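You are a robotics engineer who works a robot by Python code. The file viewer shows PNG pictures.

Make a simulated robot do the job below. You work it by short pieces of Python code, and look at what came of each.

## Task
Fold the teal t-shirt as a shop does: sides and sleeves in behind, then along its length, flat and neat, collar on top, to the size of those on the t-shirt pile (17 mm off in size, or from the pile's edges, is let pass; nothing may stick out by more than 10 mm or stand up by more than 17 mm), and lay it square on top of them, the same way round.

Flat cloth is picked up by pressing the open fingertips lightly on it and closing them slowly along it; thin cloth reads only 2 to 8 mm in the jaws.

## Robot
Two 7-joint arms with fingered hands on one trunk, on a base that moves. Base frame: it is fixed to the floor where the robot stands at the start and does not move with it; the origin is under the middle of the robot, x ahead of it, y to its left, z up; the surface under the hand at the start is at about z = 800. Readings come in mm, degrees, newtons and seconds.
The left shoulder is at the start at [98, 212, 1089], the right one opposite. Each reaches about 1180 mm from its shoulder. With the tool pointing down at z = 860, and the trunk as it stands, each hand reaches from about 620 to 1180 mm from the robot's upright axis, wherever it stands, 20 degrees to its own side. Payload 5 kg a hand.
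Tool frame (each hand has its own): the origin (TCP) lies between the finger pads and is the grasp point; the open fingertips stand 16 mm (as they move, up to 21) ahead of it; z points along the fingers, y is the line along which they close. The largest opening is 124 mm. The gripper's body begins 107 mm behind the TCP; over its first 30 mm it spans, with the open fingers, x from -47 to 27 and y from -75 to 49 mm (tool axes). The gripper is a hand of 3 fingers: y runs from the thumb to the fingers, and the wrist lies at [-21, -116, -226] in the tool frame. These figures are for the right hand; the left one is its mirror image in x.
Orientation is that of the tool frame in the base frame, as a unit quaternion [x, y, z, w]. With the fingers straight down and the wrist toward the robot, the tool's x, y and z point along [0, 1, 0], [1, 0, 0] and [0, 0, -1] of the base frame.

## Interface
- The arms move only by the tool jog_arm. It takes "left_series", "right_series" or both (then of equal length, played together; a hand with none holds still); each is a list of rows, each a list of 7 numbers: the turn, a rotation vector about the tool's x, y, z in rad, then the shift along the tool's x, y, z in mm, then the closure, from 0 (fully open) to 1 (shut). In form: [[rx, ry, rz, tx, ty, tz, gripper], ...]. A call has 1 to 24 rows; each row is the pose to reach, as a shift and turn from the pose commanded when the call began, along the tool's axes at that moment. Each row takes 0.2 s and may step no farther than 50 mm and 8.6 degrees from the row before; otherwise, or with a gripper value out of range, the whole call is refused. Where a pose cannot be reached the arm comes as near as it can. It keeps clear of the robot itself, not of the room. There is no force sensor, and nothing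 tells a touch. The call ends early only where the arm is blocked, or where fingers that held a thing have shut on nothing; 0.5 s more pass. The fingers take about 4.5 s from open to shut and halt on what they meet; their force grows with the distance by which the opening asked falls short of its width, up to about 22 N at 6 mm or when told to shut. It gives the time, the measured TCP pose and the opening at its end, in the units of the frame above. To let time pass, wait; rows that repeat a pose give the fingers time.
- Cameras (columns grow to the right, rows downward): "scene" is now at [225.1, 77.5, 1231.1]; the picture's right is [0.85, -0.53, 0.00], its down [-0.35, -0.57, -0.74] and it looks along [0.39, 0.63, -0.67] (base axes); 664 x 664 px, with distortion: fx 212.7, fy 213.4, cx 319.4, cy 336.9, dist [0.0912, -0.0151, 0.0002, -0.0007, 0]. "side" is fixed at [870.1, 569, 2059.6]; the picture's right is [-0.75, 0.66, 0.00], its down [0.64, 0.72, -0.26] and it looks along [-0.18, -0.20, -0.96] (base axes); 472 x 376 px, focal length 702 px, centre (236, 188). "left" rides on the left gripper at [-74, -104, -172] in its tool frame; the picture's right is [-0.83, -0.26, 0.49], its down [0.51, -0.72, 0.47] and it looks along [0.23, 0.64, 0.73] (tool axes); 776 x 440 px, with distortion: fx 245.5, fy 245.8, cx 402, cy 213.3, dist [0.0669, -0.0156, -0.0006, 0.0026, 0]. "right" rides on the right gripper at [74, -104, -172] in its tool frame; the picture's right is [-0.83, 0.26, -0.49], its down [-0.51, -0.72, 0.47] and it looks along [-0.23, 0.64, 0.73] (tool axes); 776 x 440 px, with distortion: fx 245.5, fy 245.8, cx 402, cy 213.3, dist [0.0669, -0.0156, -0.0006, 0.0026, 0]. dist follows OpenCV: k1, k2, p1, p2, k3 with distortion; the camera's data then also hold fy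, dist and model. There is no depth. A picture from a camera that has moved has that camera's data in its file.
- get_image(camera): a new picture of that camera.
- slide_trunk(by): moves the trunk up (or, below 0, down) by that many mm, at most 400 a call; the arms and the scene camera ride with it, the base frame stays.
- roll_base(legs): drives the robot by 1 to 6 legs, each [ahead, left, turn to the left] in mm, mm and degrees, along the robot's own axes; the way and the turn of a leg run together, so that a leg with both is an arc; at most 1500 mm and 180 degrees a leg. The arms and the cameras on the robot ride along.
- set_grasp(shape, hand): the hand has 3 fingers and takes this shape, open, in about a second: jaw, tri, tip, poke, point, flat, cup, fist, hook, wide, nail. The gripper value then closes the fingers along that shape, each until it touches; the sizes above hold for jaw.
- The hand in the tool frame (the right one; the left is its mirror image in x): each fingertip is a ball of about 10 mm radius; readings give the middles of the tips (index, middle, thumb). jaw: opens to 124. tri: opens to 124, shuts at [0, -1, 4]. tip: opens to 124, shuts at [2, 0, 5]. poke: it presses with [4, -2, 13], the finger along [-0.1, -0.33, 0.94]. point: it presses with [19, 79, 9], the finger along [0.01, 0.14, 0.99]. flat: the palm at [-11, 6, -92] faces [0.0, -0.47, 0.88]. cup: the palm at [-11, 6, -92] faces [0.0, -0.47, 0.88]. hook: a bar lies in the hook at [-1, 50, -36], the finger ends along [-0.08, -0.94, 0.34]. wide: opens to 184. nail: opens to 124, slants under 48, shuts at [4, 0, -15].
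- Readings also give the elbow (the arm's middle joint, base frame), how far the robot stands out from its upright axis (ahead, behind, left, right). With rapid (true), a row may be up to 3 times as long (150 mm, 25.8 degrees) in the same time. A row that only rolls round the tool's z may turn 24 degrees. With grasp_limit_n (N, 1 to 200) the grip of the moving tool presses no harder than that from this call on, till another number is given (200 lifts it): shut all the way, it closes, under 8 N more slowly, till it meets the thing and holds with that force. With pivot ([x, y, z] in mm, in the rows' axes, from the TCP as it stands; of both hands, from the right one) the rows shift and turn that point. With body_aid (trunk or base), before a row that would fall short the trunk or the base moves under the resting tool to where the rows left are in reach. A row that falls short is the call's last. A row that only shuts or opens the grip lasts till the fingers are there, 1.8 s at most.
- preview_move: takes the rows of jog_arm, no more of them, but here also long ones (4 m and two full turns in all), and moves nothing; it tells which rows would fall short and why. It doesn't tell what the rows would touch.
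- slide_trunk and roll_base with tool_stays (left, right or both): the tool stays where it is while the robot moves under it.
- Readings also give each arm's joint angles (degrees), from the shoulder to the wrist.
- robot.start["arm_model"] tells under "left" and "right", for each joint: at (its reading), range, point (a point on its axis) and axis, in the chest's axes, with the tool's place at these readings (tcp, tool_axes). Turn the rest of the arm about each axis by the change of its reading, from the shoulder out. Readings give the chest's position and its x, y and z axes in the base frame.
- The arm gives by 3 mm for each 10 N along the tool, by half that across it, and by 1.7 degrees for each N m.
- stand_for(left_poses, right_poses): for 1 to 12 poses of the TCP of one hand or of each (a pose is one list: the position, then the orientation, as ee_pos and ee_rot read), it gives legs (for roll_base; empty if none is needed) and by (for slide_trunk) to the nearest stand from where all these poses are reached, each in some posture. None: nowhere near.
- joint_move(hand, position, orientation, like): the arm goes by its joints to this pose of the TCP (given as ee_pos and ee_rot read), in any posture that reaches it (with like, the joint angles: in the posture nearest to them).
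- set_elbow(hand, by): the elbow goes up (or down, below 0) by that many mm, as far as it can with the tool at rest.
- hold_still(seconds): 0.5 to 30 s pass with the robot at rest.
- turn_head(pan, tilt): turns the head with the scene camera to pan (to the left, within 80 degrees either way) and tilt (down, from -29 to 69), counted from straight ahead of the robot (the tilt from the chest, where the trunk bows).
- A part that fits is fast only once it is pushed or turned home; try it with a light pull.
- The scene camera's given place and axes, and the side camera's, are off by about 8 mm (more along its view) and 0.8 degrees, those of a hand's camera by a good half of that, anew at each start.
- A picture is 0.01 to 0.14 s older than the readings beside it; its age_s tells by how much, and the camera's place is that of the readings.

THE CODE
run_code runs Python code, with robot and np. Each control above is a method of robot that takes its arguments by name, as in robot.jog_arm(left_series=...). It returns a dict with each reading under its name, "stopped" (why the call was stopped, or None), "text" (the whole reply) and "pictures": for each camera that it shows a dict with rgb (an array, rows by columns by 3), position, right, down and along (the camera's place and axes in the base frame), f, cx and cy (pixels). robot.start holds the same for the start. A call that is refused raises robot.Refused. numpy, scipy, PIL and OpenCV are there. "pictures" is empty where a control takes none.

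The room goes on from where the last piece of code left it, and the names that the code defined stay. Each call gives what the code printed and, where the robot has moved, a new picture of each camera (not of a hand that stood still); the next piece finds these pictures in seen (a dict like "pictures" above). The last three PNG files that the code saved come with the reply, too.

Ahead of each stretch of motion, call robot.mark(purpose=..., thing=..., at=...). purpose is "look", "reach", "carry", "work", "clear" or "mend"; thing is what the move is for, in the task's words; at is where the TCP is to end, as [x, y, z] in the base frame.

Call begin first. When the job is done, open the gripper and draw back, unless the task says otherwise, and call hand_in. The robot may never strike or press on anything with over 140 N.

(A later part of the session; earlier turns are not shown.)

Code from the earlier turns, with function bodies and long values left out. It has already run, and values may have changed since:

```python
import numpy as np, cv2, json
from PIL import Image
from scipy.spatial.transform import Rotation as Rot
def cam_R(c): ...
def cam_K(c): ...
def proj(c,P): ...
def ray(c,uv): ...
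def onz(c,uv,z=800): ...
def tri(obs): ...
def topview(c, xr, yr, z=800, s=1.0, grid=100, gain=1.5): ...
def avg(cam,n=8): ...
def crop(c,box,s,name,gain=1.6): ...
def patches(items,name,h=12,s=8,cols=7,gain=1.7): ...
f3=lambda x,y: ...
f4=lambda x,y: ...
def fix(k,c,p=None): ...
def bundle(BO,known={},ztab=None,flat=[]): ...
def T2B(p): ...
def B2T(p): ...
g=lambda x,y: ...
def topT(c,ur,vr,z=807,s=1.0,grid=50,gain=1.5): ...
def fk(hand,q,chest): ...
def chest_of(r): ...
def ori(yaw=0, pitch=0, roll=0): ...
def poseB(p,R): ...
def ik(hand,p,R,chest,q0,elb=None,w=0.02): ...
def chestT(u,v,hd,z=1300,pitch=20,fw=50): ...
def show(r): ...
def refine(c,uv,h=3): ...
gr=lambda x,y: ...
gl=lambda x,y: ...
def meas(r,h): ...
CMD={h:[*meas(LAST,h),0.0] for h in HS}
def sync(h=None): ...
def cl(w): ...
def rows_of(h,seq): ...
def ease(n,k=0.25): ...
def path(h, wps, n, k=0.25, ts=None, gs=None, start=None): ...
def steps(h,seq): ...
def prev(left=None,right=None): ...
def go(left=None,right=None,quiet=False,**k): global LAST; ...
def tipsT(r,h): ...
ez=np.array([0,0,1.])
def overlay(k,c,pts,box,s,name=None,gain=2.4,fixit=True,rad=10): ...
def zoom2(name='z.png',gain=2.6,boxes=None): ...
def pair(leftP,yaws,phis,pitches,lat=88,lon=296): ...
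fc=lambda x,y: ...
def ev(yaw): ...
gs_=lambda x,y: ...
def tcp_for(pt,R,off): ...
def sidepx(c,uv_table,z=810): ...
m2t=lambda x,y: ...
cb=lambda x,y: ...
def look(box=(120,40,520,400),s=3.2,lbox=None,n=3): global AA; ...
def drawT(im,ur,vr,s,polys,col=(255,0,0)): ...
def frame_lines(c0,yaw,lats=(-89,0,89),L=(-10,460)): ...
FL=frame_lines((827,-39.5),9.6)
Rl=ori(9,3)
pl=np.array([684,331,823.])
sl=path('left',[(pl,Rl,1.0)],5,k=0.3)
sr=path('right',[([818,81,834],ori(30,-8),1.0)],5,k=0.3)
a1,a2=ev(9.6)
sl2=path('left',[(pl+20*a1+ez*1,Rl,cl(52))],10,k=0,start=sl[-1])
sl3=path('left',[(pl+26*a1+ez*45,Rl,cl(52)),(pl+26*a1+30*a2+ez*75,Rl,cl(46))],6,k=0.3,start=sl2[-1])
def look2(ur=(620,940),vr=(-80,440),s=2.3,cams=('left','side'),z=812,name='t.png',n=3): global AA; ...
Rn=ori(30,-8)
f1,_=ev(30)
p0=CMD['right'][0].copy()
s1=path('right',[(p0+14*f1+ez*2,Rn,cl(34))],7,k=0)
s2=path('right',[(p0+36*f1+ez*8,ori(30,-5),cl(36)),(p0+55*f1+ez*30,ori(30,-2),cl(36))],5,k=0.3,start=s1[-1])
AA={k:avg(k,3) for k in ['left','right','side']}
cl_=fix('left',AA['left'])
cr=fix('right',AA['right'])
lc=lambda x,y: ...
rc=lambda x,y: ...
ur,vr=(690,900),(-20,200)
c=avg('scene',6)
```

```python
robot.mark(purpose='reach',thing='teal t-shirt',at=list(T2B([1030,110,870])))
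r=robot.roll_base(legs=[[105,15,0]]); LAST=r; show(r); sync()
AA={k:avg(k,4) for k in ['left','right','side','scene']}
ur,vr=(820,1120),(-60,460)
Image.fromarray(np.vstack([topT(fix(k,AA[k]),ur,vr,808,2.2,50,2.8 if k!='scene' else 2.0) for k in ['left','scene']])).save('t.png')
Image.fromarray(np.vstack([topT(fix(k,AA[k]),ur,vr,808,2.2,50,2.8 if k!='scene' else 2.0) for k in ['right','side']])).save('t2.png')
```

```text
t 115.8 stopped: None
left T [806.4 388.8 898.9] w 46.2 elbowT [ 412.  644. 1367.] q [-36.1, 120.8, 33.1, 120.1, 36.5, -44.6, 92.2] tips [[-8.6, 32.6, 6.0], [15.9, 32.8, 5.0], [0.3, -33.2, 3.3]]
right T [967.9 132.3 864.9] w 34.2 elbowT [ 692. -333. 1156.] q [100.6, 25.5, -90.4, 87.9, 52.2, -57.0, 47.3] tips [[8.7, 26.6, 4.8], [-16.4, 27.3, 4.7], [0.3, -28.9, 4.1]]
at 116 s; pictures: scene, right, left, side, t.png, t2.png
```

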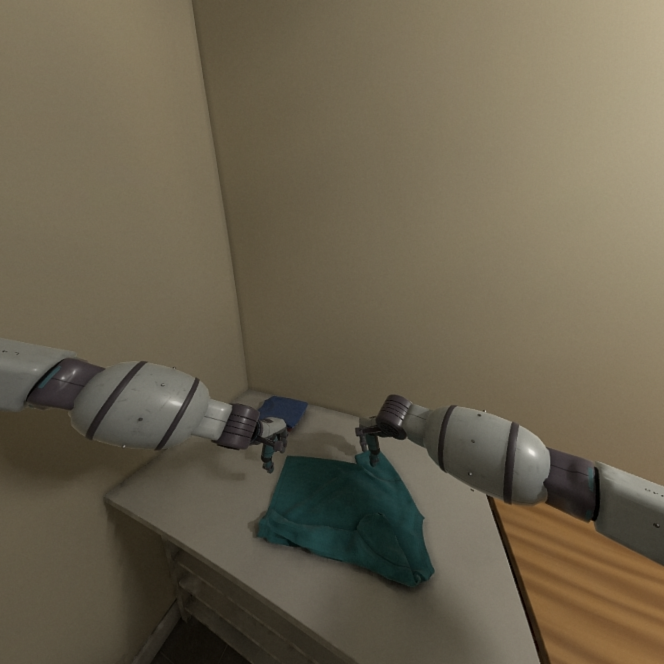

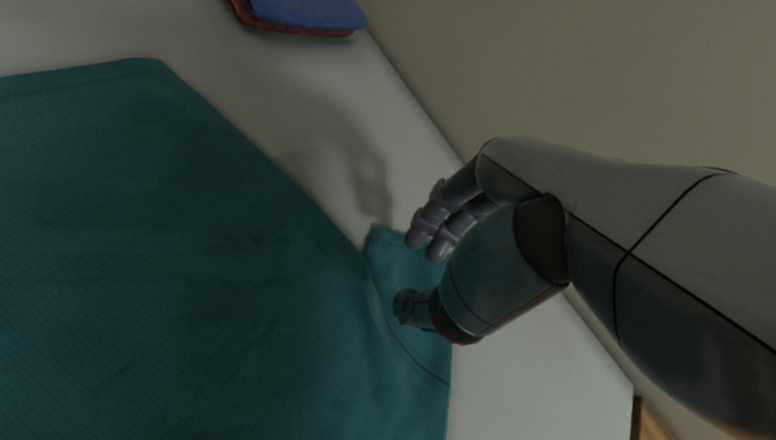

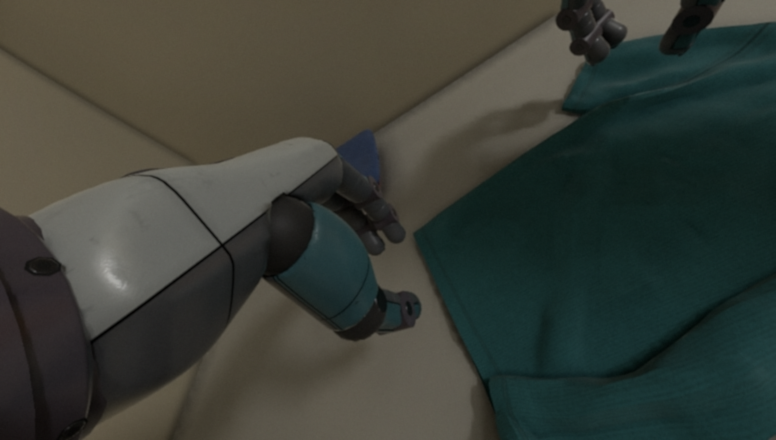

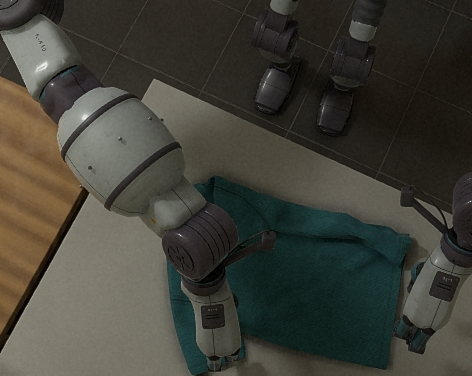

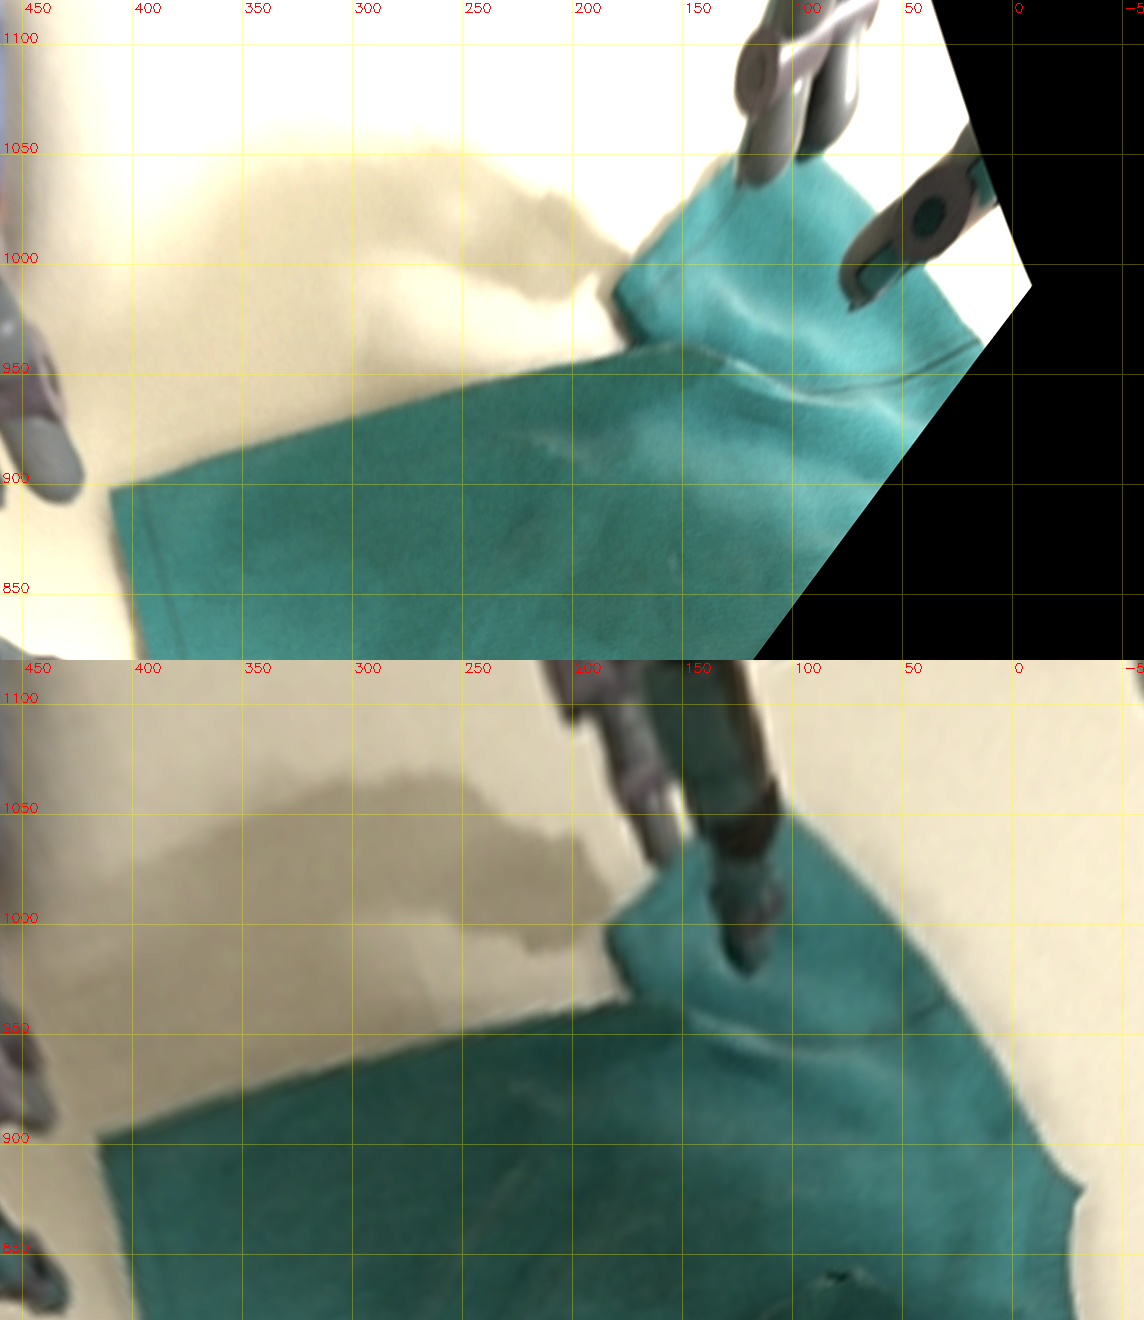

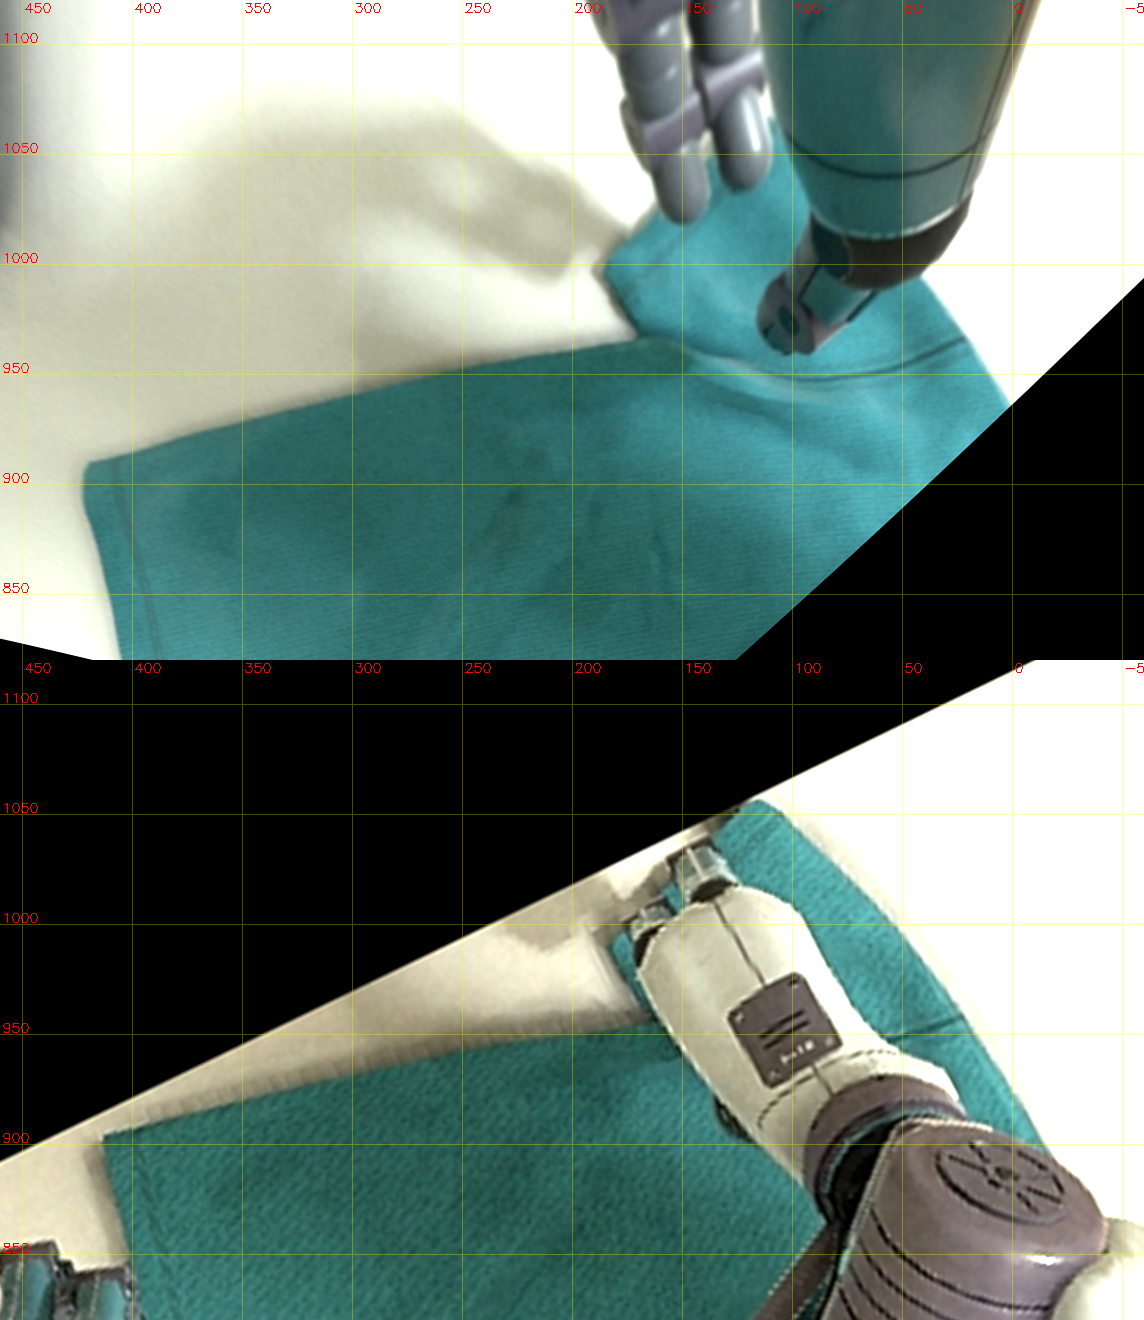

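```python
RL=ori(-76,1); RR=ori(100,1)
gL=np.array([890,372,0.]); gR=np.array([1023,118,0.])
sl=path('left',[(gL+ez*850,RL,cl(37)),(gL+ez*826,RL,cl(37))],16,k=0.25,ts=[0,0.86,1],gs=cl(37))
sr=path('right',[(gR+ez*852,RR,cl(41)),(gR+ez*829,RR,cl(41))],16,k=0.25,ts=[0,0.86,1],gs=cl(41))
pv=robot.preview_move(left_series=rows_of('left',sl),right_series=rows_of('right',sr)); print(pv['text'],steps('left',sl),steps('right',sr))
if 'every row is in reach' in pv['text']:
    robot.mark(purpose='reach',thing='teal t-shirt',at=list(T2B(gR+ez*817)))
    r=go(sl,sr)
    ims=[]
    for h,box in [('left',(330,180,500,350)),('right',(300,180,470,350))]:
        tp=tipsT(r,h); ims.append(overlay(h,avg(h,3),[([t[0],t[1],806],(255,255,0),0) for t in tp],box,4.4,gain=2.6))
    Image.fromarray(np.hstack(ims)).save('z.png')
```

```text
every row is in reach
left fingertips at the last pose, as now bent (base frame): [[690.0, 656.0, 821.0], [710.0, 670.0, 821.0], [657.0, 714.0, 821.0]]
right fingertips at the last pose, as now bent (base frame): [[876.0, 522.0, 824.0], [897.0, 536.0, 824.0], [914.0, 480.0, 824.0]] (np.float64(12.1), np.float64(7.5)) (np.float64(9.3), np.float64(6.2))
t 120.2 stopped: None
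  left [890.  372.5 824.7] err [-0.   0.5 -1.3] [-0.1 -0.   0. ] w 37.2 elb [ 566.  528. 1357.] q [-47.0, 144.0, 23.0, 78.0, 5.0, 41.0, 70.0] tips [[-9.7, 28.6, 5.0], [15.7, 27.5, 5.5], [-0.4, -29.2, 2.9]]
  right [1023.4  118.4  829.1] err [0.4 0.4 0.1] [ 0.2 -0.1 -0.1] w 40.5 elb [ 700. -239. 1119.] q [96.0, 14.0, -78.0, 47.0, 108.0, -67.0, -72.0] tips [[8.1, 30.1, 4.2], [-15.9, 29.8, 4.4], [-0.8, -30.4, 3.2]]
at 120 s; pictures: scene, right, left, side, z.png
```

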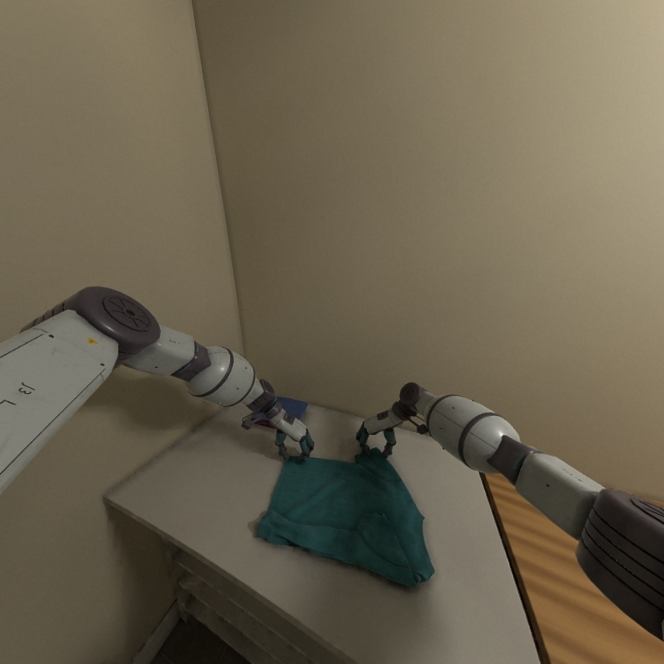

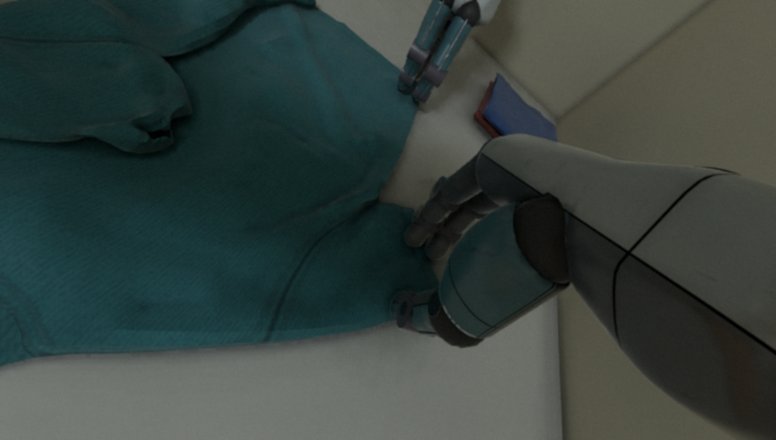

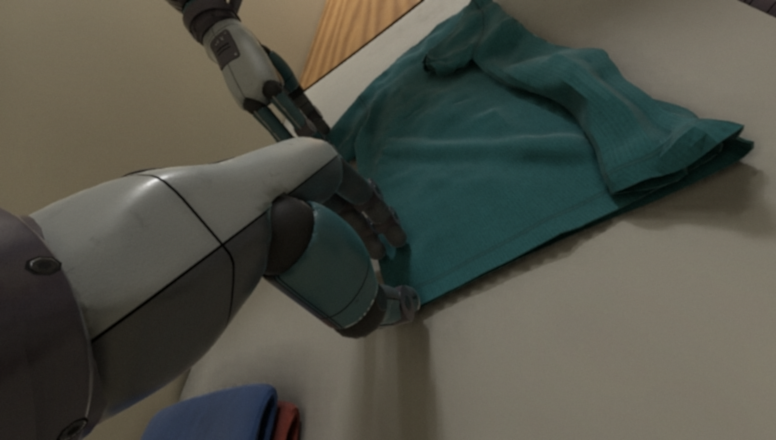

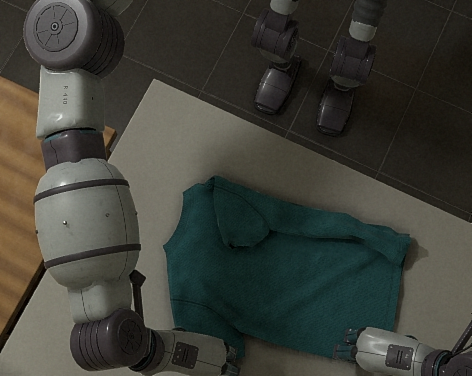

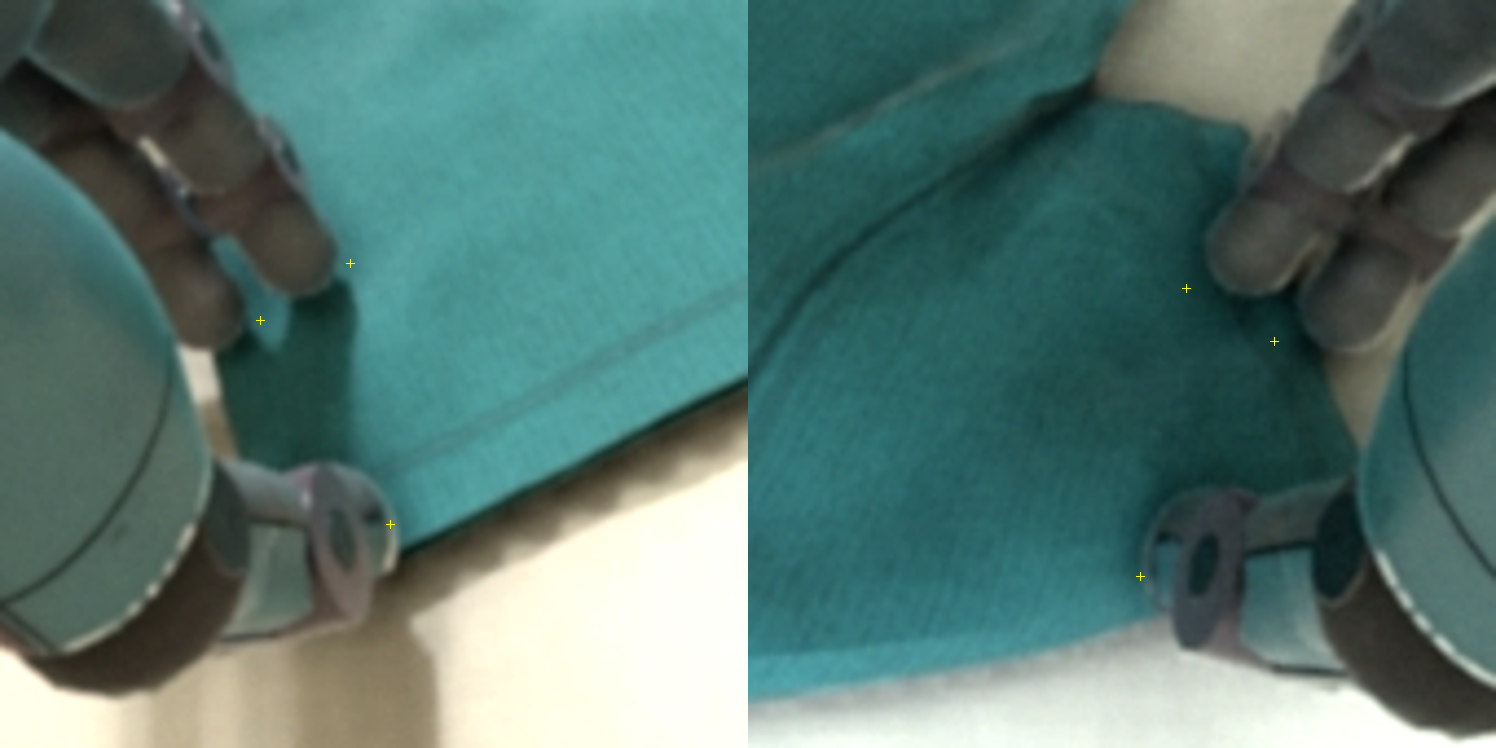

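```python
yL=RL[:,1]*[1,1,0]; yR=RR[:,1]*[1,1,0]
gL=gL+3*yL; gR=gR+np.array([-2,2,0])
zl,zr=813.5,816.5
r=go(path('left',[(gL+ez*zl,RL,cl(37))],2,k=0),path('right',[(gR+ez*zr,RR,cl(41))],2,k=0))
el=meas(r,'left')[0][2]-zl; er=meas(r,'right')[0][2]-zr
if el<1.2 or er<1.2:
    zl-=2.5*(el<1.2); zr-=2.5*(er<1.2)
    r=go(path('left',[(gL+ez*zl,RL,cl(37))],1,k=0),path('right',[(gR+ez*zr,RR,cl(41))],1,k=0))
robot.mark(purpose='work',thing='teal t-shirt',at=list(T2B(gR+ez*zr)))
sl=path('left',[(gL+17*yL+ez*(zl-0.5),RL,1.0)],10,k=0); sr=path('right',[(gR+6*yR+ez*(zr-0.5),RR,1.0)],10,k=0)
r=go(sl+sl[-1:]*2,sr+sr[-1:]*2)
zoom2()
```

```text
t 121.1 stopped: None
  left [890.2 368.9 816.2] err [-0.5 -0.2  2.7] [ 0.3 -0.  -0.1] w 37.8 elb [ 564.  534. 1342.] q [-49.0, 143.0, 27.0, 78.0, 1.0, 40.0, 73.0] tips [[-9.7, 28.6, 5.0], [15.7, 27.5, 5.5], [-0.3, -30.5, 2.3]]
  right [1020.4  120.2  820.3] err [-0.6  0.2  3.8] [ 0.  -0.3 -0.1] w 41.1 elb [ 698. -236. 1115.] q [95.0, 14.0, -78.0, 47.0, 108.0, -66.0, -72.0] tips [[7.9, 29.8, 4.2], [-15.9, 29.8, 4.4], [-0.7, -31.6, 4.4]]
t 124.0 stopped: None
  left [895.3 353.4 815.4] err [0.5 0.8 2.4] [-0.2 -0.   0. ] w 4.8 elb [ 568.  529. 1339.] q [-50.0, 143.0, 28.0, 78.0, 0.0, 40.0, 74.0] tips [[-8.8, 10.9, 3.9], [15.4, 6.3, 3.2], [-1.6, -6.9, 0.5]]
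  right [1019.6  125.7  819.4] err [-0.4 -0.2  3.4] [ 0.3 -0.1 -0.1] w 8.7 elb [ 698. -233. 1113.] q [95.0, 13.0, -78.0, 47.0, 108.0, -66.0, -72.0] tips [[7.5, 12.8, 4.0], [-15.2, 10.9, 3.1], [2.2, -6.6, 0.7]]
at 124 s; pictures: scene, right, left, side, z.png
```

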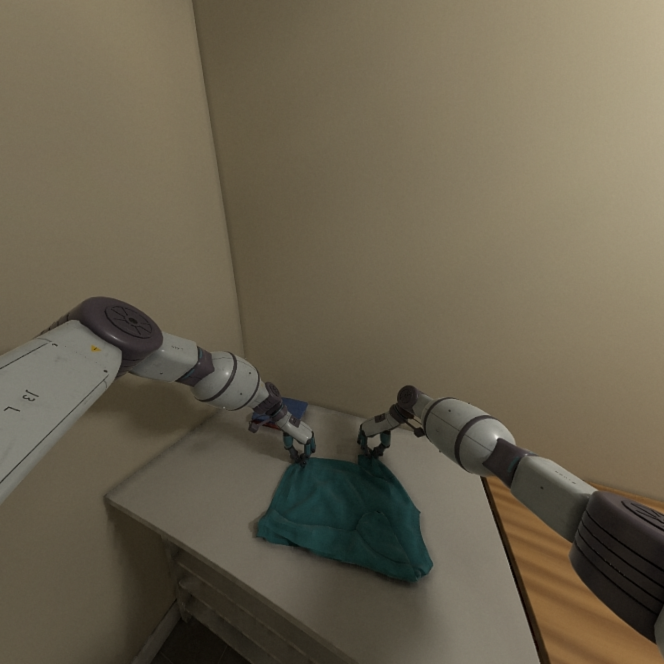

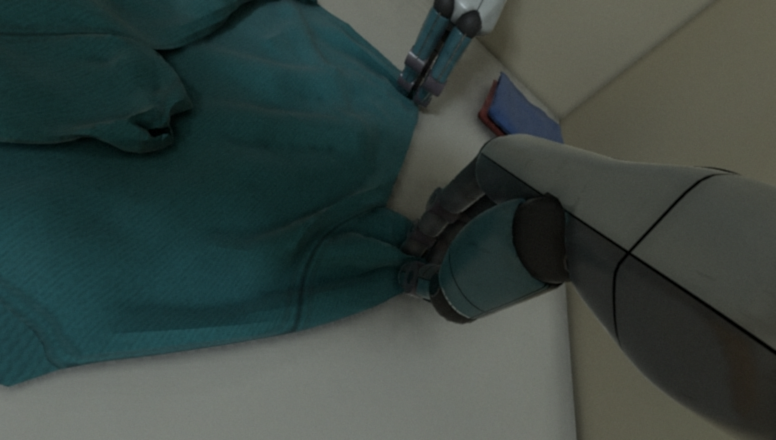

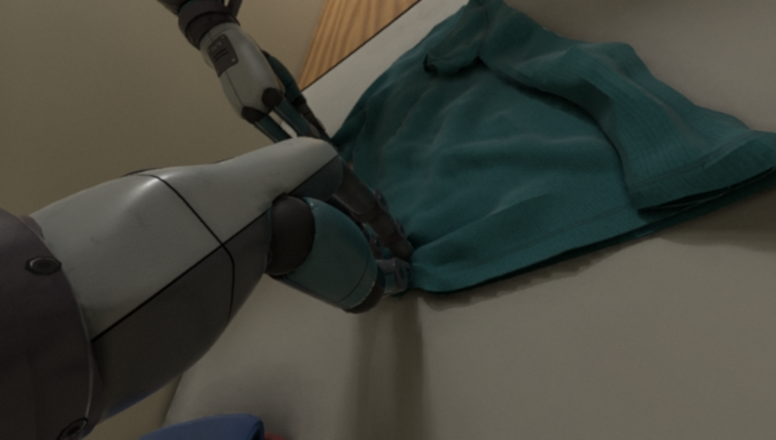

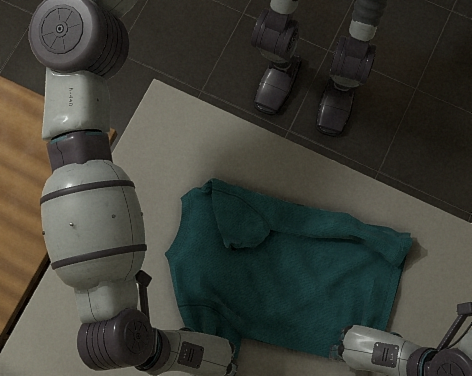

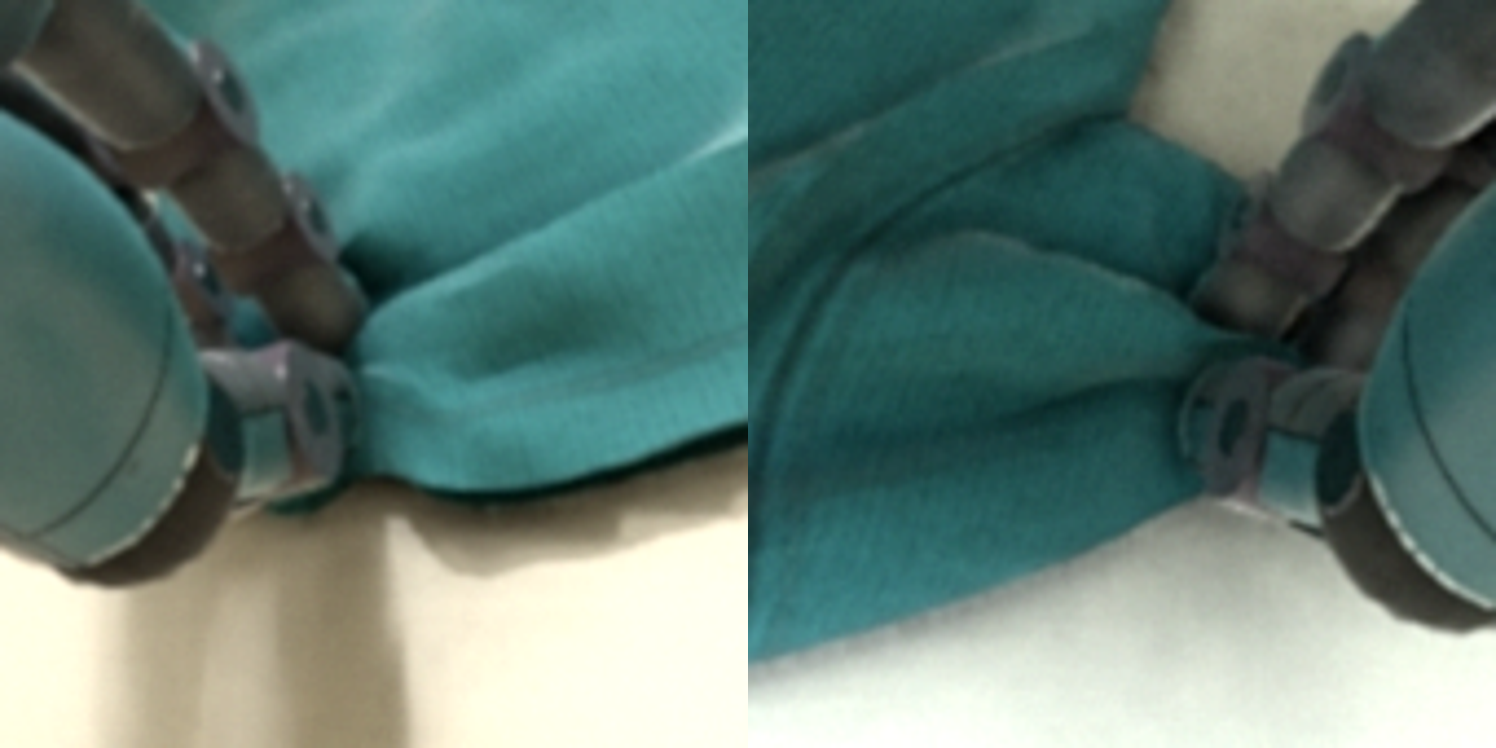

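```python
def band(c0,yaw,lats,L=(-30,480)): return frame_lines(c0,yaw,lats,L)
FL=band((731,-40),9.0,(0,89,178))
look2((620,1000),(-80,440),2.6,cams=('side',),z=814)
```

```text
at 124 s; pictures: t.png
```

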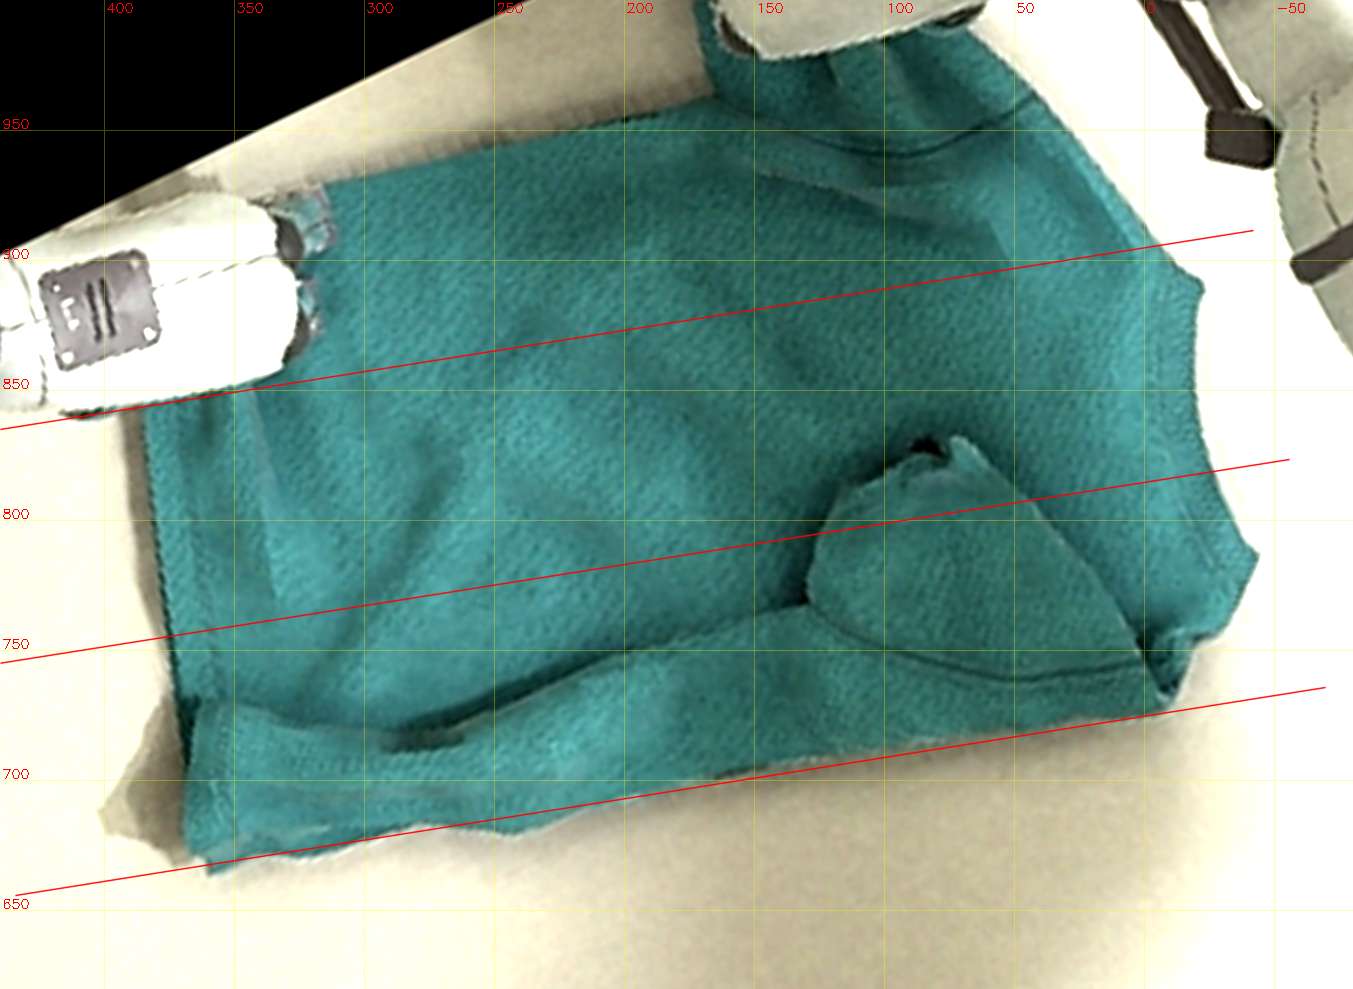

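```python
a1,a2=ev(9.0); O=np.array([731,-40,0.])
def LS(l,s,z): return O+l*a1+s*a2+z*ez
def toLS(p): d=np.asarray(p,float)[:2]-O[:2]; return round(d@a1[:2],1),round(d@a2[:2],1)
def tilt(R,a,ax=None): return Rot.from_rotvec(-np.radians(a)*(a2 if ax is None else ax)).as_matrix()@R
n=20; s=ease(n,0.25); th_=s*np.pi
lr0,sr0=toLS(CMD['right'][0]); ll0,sl0=toLS(CMD['left'][0]); print(lr0,sr0,ll0,sl0)
lr1,ll1=68,137
sr=[(LS((lr0+lr1)/2+(lr0-lr1)/2*np.cos(t),sr0+3*min(1,3*q),819+(846-819)*q+108*np.sin(t)),tilt(ori(100-8*q,1),28*q),1.0) for t,q in zip(th_,s)]
sl=[(LS((ll0+ll1)/2+(ll0-ll1)/2*np.cos(t),sl0-3*min(1,3*q),815+(832-815)*q+38*np.sin(t)),tilt(ori(-76-6*q,1),25*q),1.0) for t,q in zip(th_,s)]
pv=robot.preview_move(left_series=rows_of('left',sl),right_series=rows_of('right',sr)); print(pv['text'],steps('left',sl),steps('right',sr))
if 'every row is in reach' in pv['text']:
    robot.mark(purpose='work',thing='teal t-shirt',at=list(T2B(sr[-1][0])))
    r=go(sl,sr)
    if r['stopped']: sync()
    look2((620,940),(-80,440),2.3,cams=('scene','side'),z=814)
```

```text
311.4 118.7 223.2 362.1
every row is in reach
left fingertips at the last pose, as now bent (base frame): [[617.0, 610.0, 823.0], [634.0, 626.0, 836.0], [614.0, 629.0, 829.0]]
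right fingertips at the last pose, as now bent (base frame): [[673.0, 395.0, 839.0], [692.0, 401.0, 851.0], [686.0, 378.0, 843.0]] (np.float64(8.5), np.float64(1.6)) (np.float64(23.5), np.float64(1.8))
t 129.4 stopped: None
  left [810.4 336.5 831.7] err [ 0.3  0.4 -0.3] [ 0.2  0.1 -0.2] w 3.3 elb [ 459.  621. 1355.] q [-42.0, 127.0, 28.0, 108.0, -11.0, 9.0, 57.0] tips [[-8.9, 12.1, 5.2], [15.4, 6.3, 3.2], [-2.2, -6.4, 2.9]]
  right [779.9  90.9 846. ] err [0.8 0.  0. ] [ 0.1 -0.1 -0.2] w 8.7 elb [ 597. -473. 1091.] q [86.0, 44.0, -86.0, 119.0, 44.0, -40.0, -11.0] tips [[7.5, 12.8, 4.0], [-15.2, 10.9, 3.1], [2.2, -6.6, 0.7]]
at 130 s; pictures: scene, right, left, side, t.png
```

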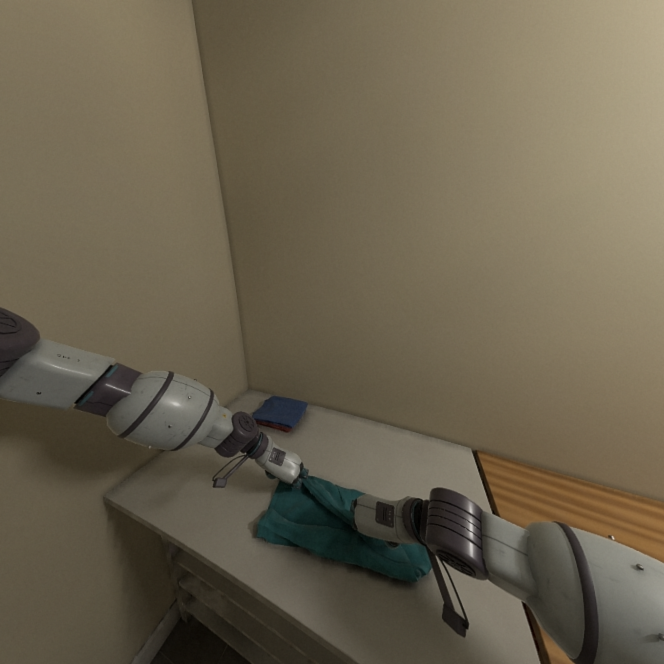

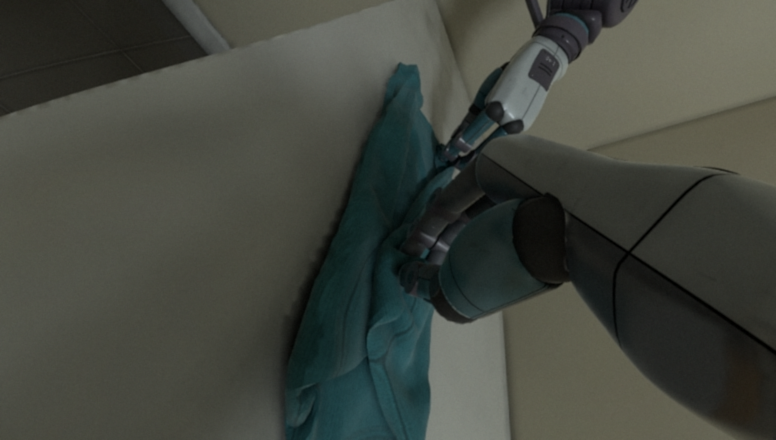

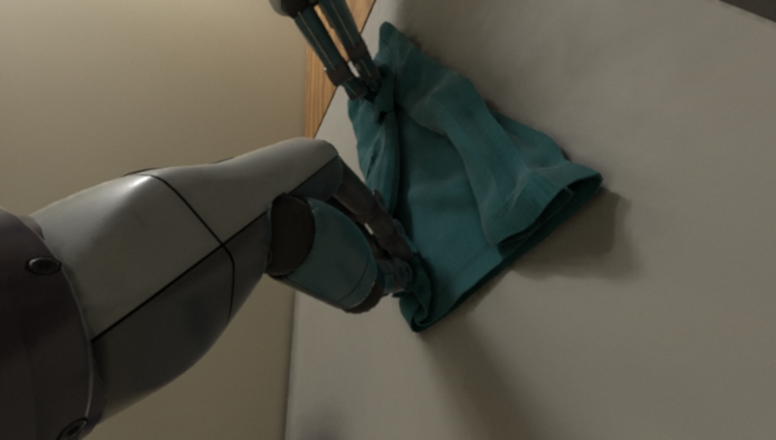

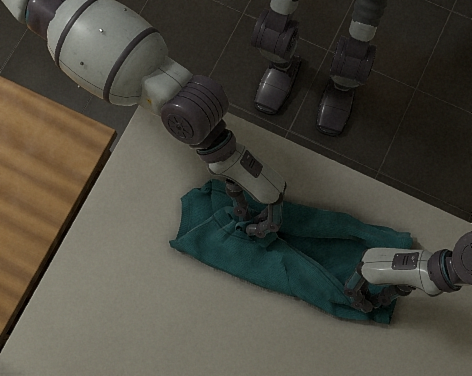

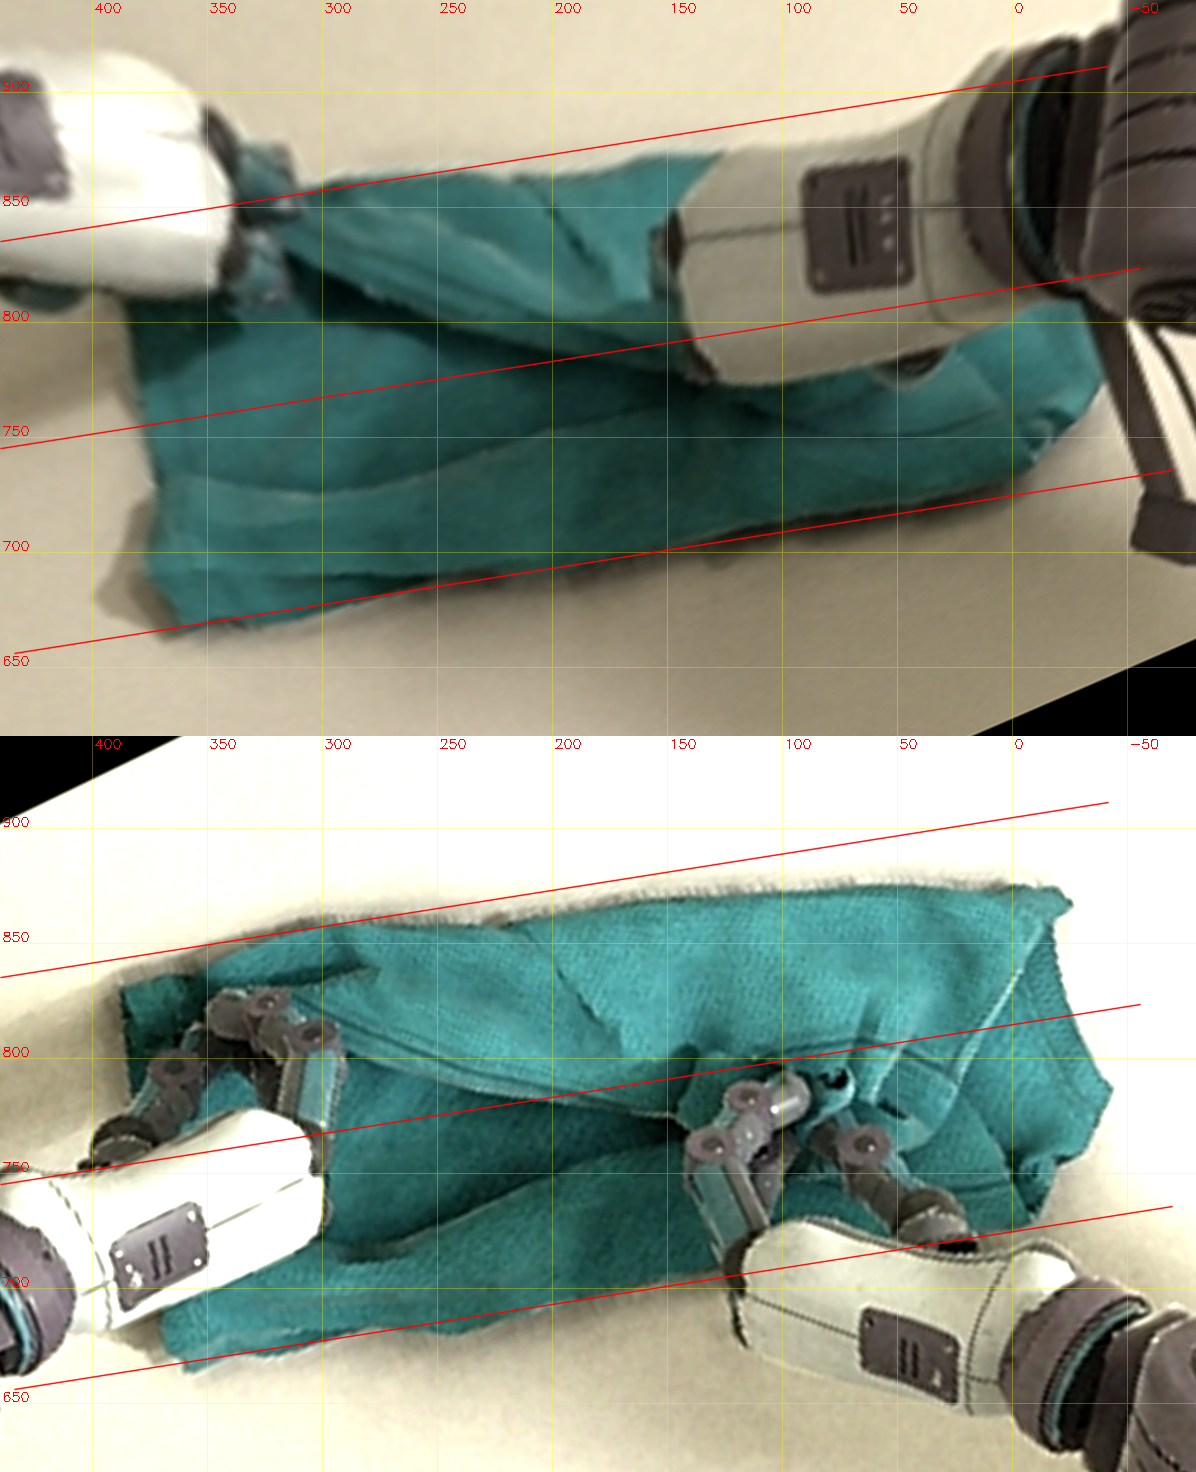

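```python
AA={k:avg(k,5) for k in ['left','right','side']}
crop(AA['side'],(155,165,320,310),8,'a.png',2.8)
crop(AA['right'],(270,150,500,440),4,'b.png',3.2)
crop(AA['left'],(330,10,620,340),3.6,'c.png',3.0)
```

```text
at 130 s; pictures: a.png, b.png, c.png
```

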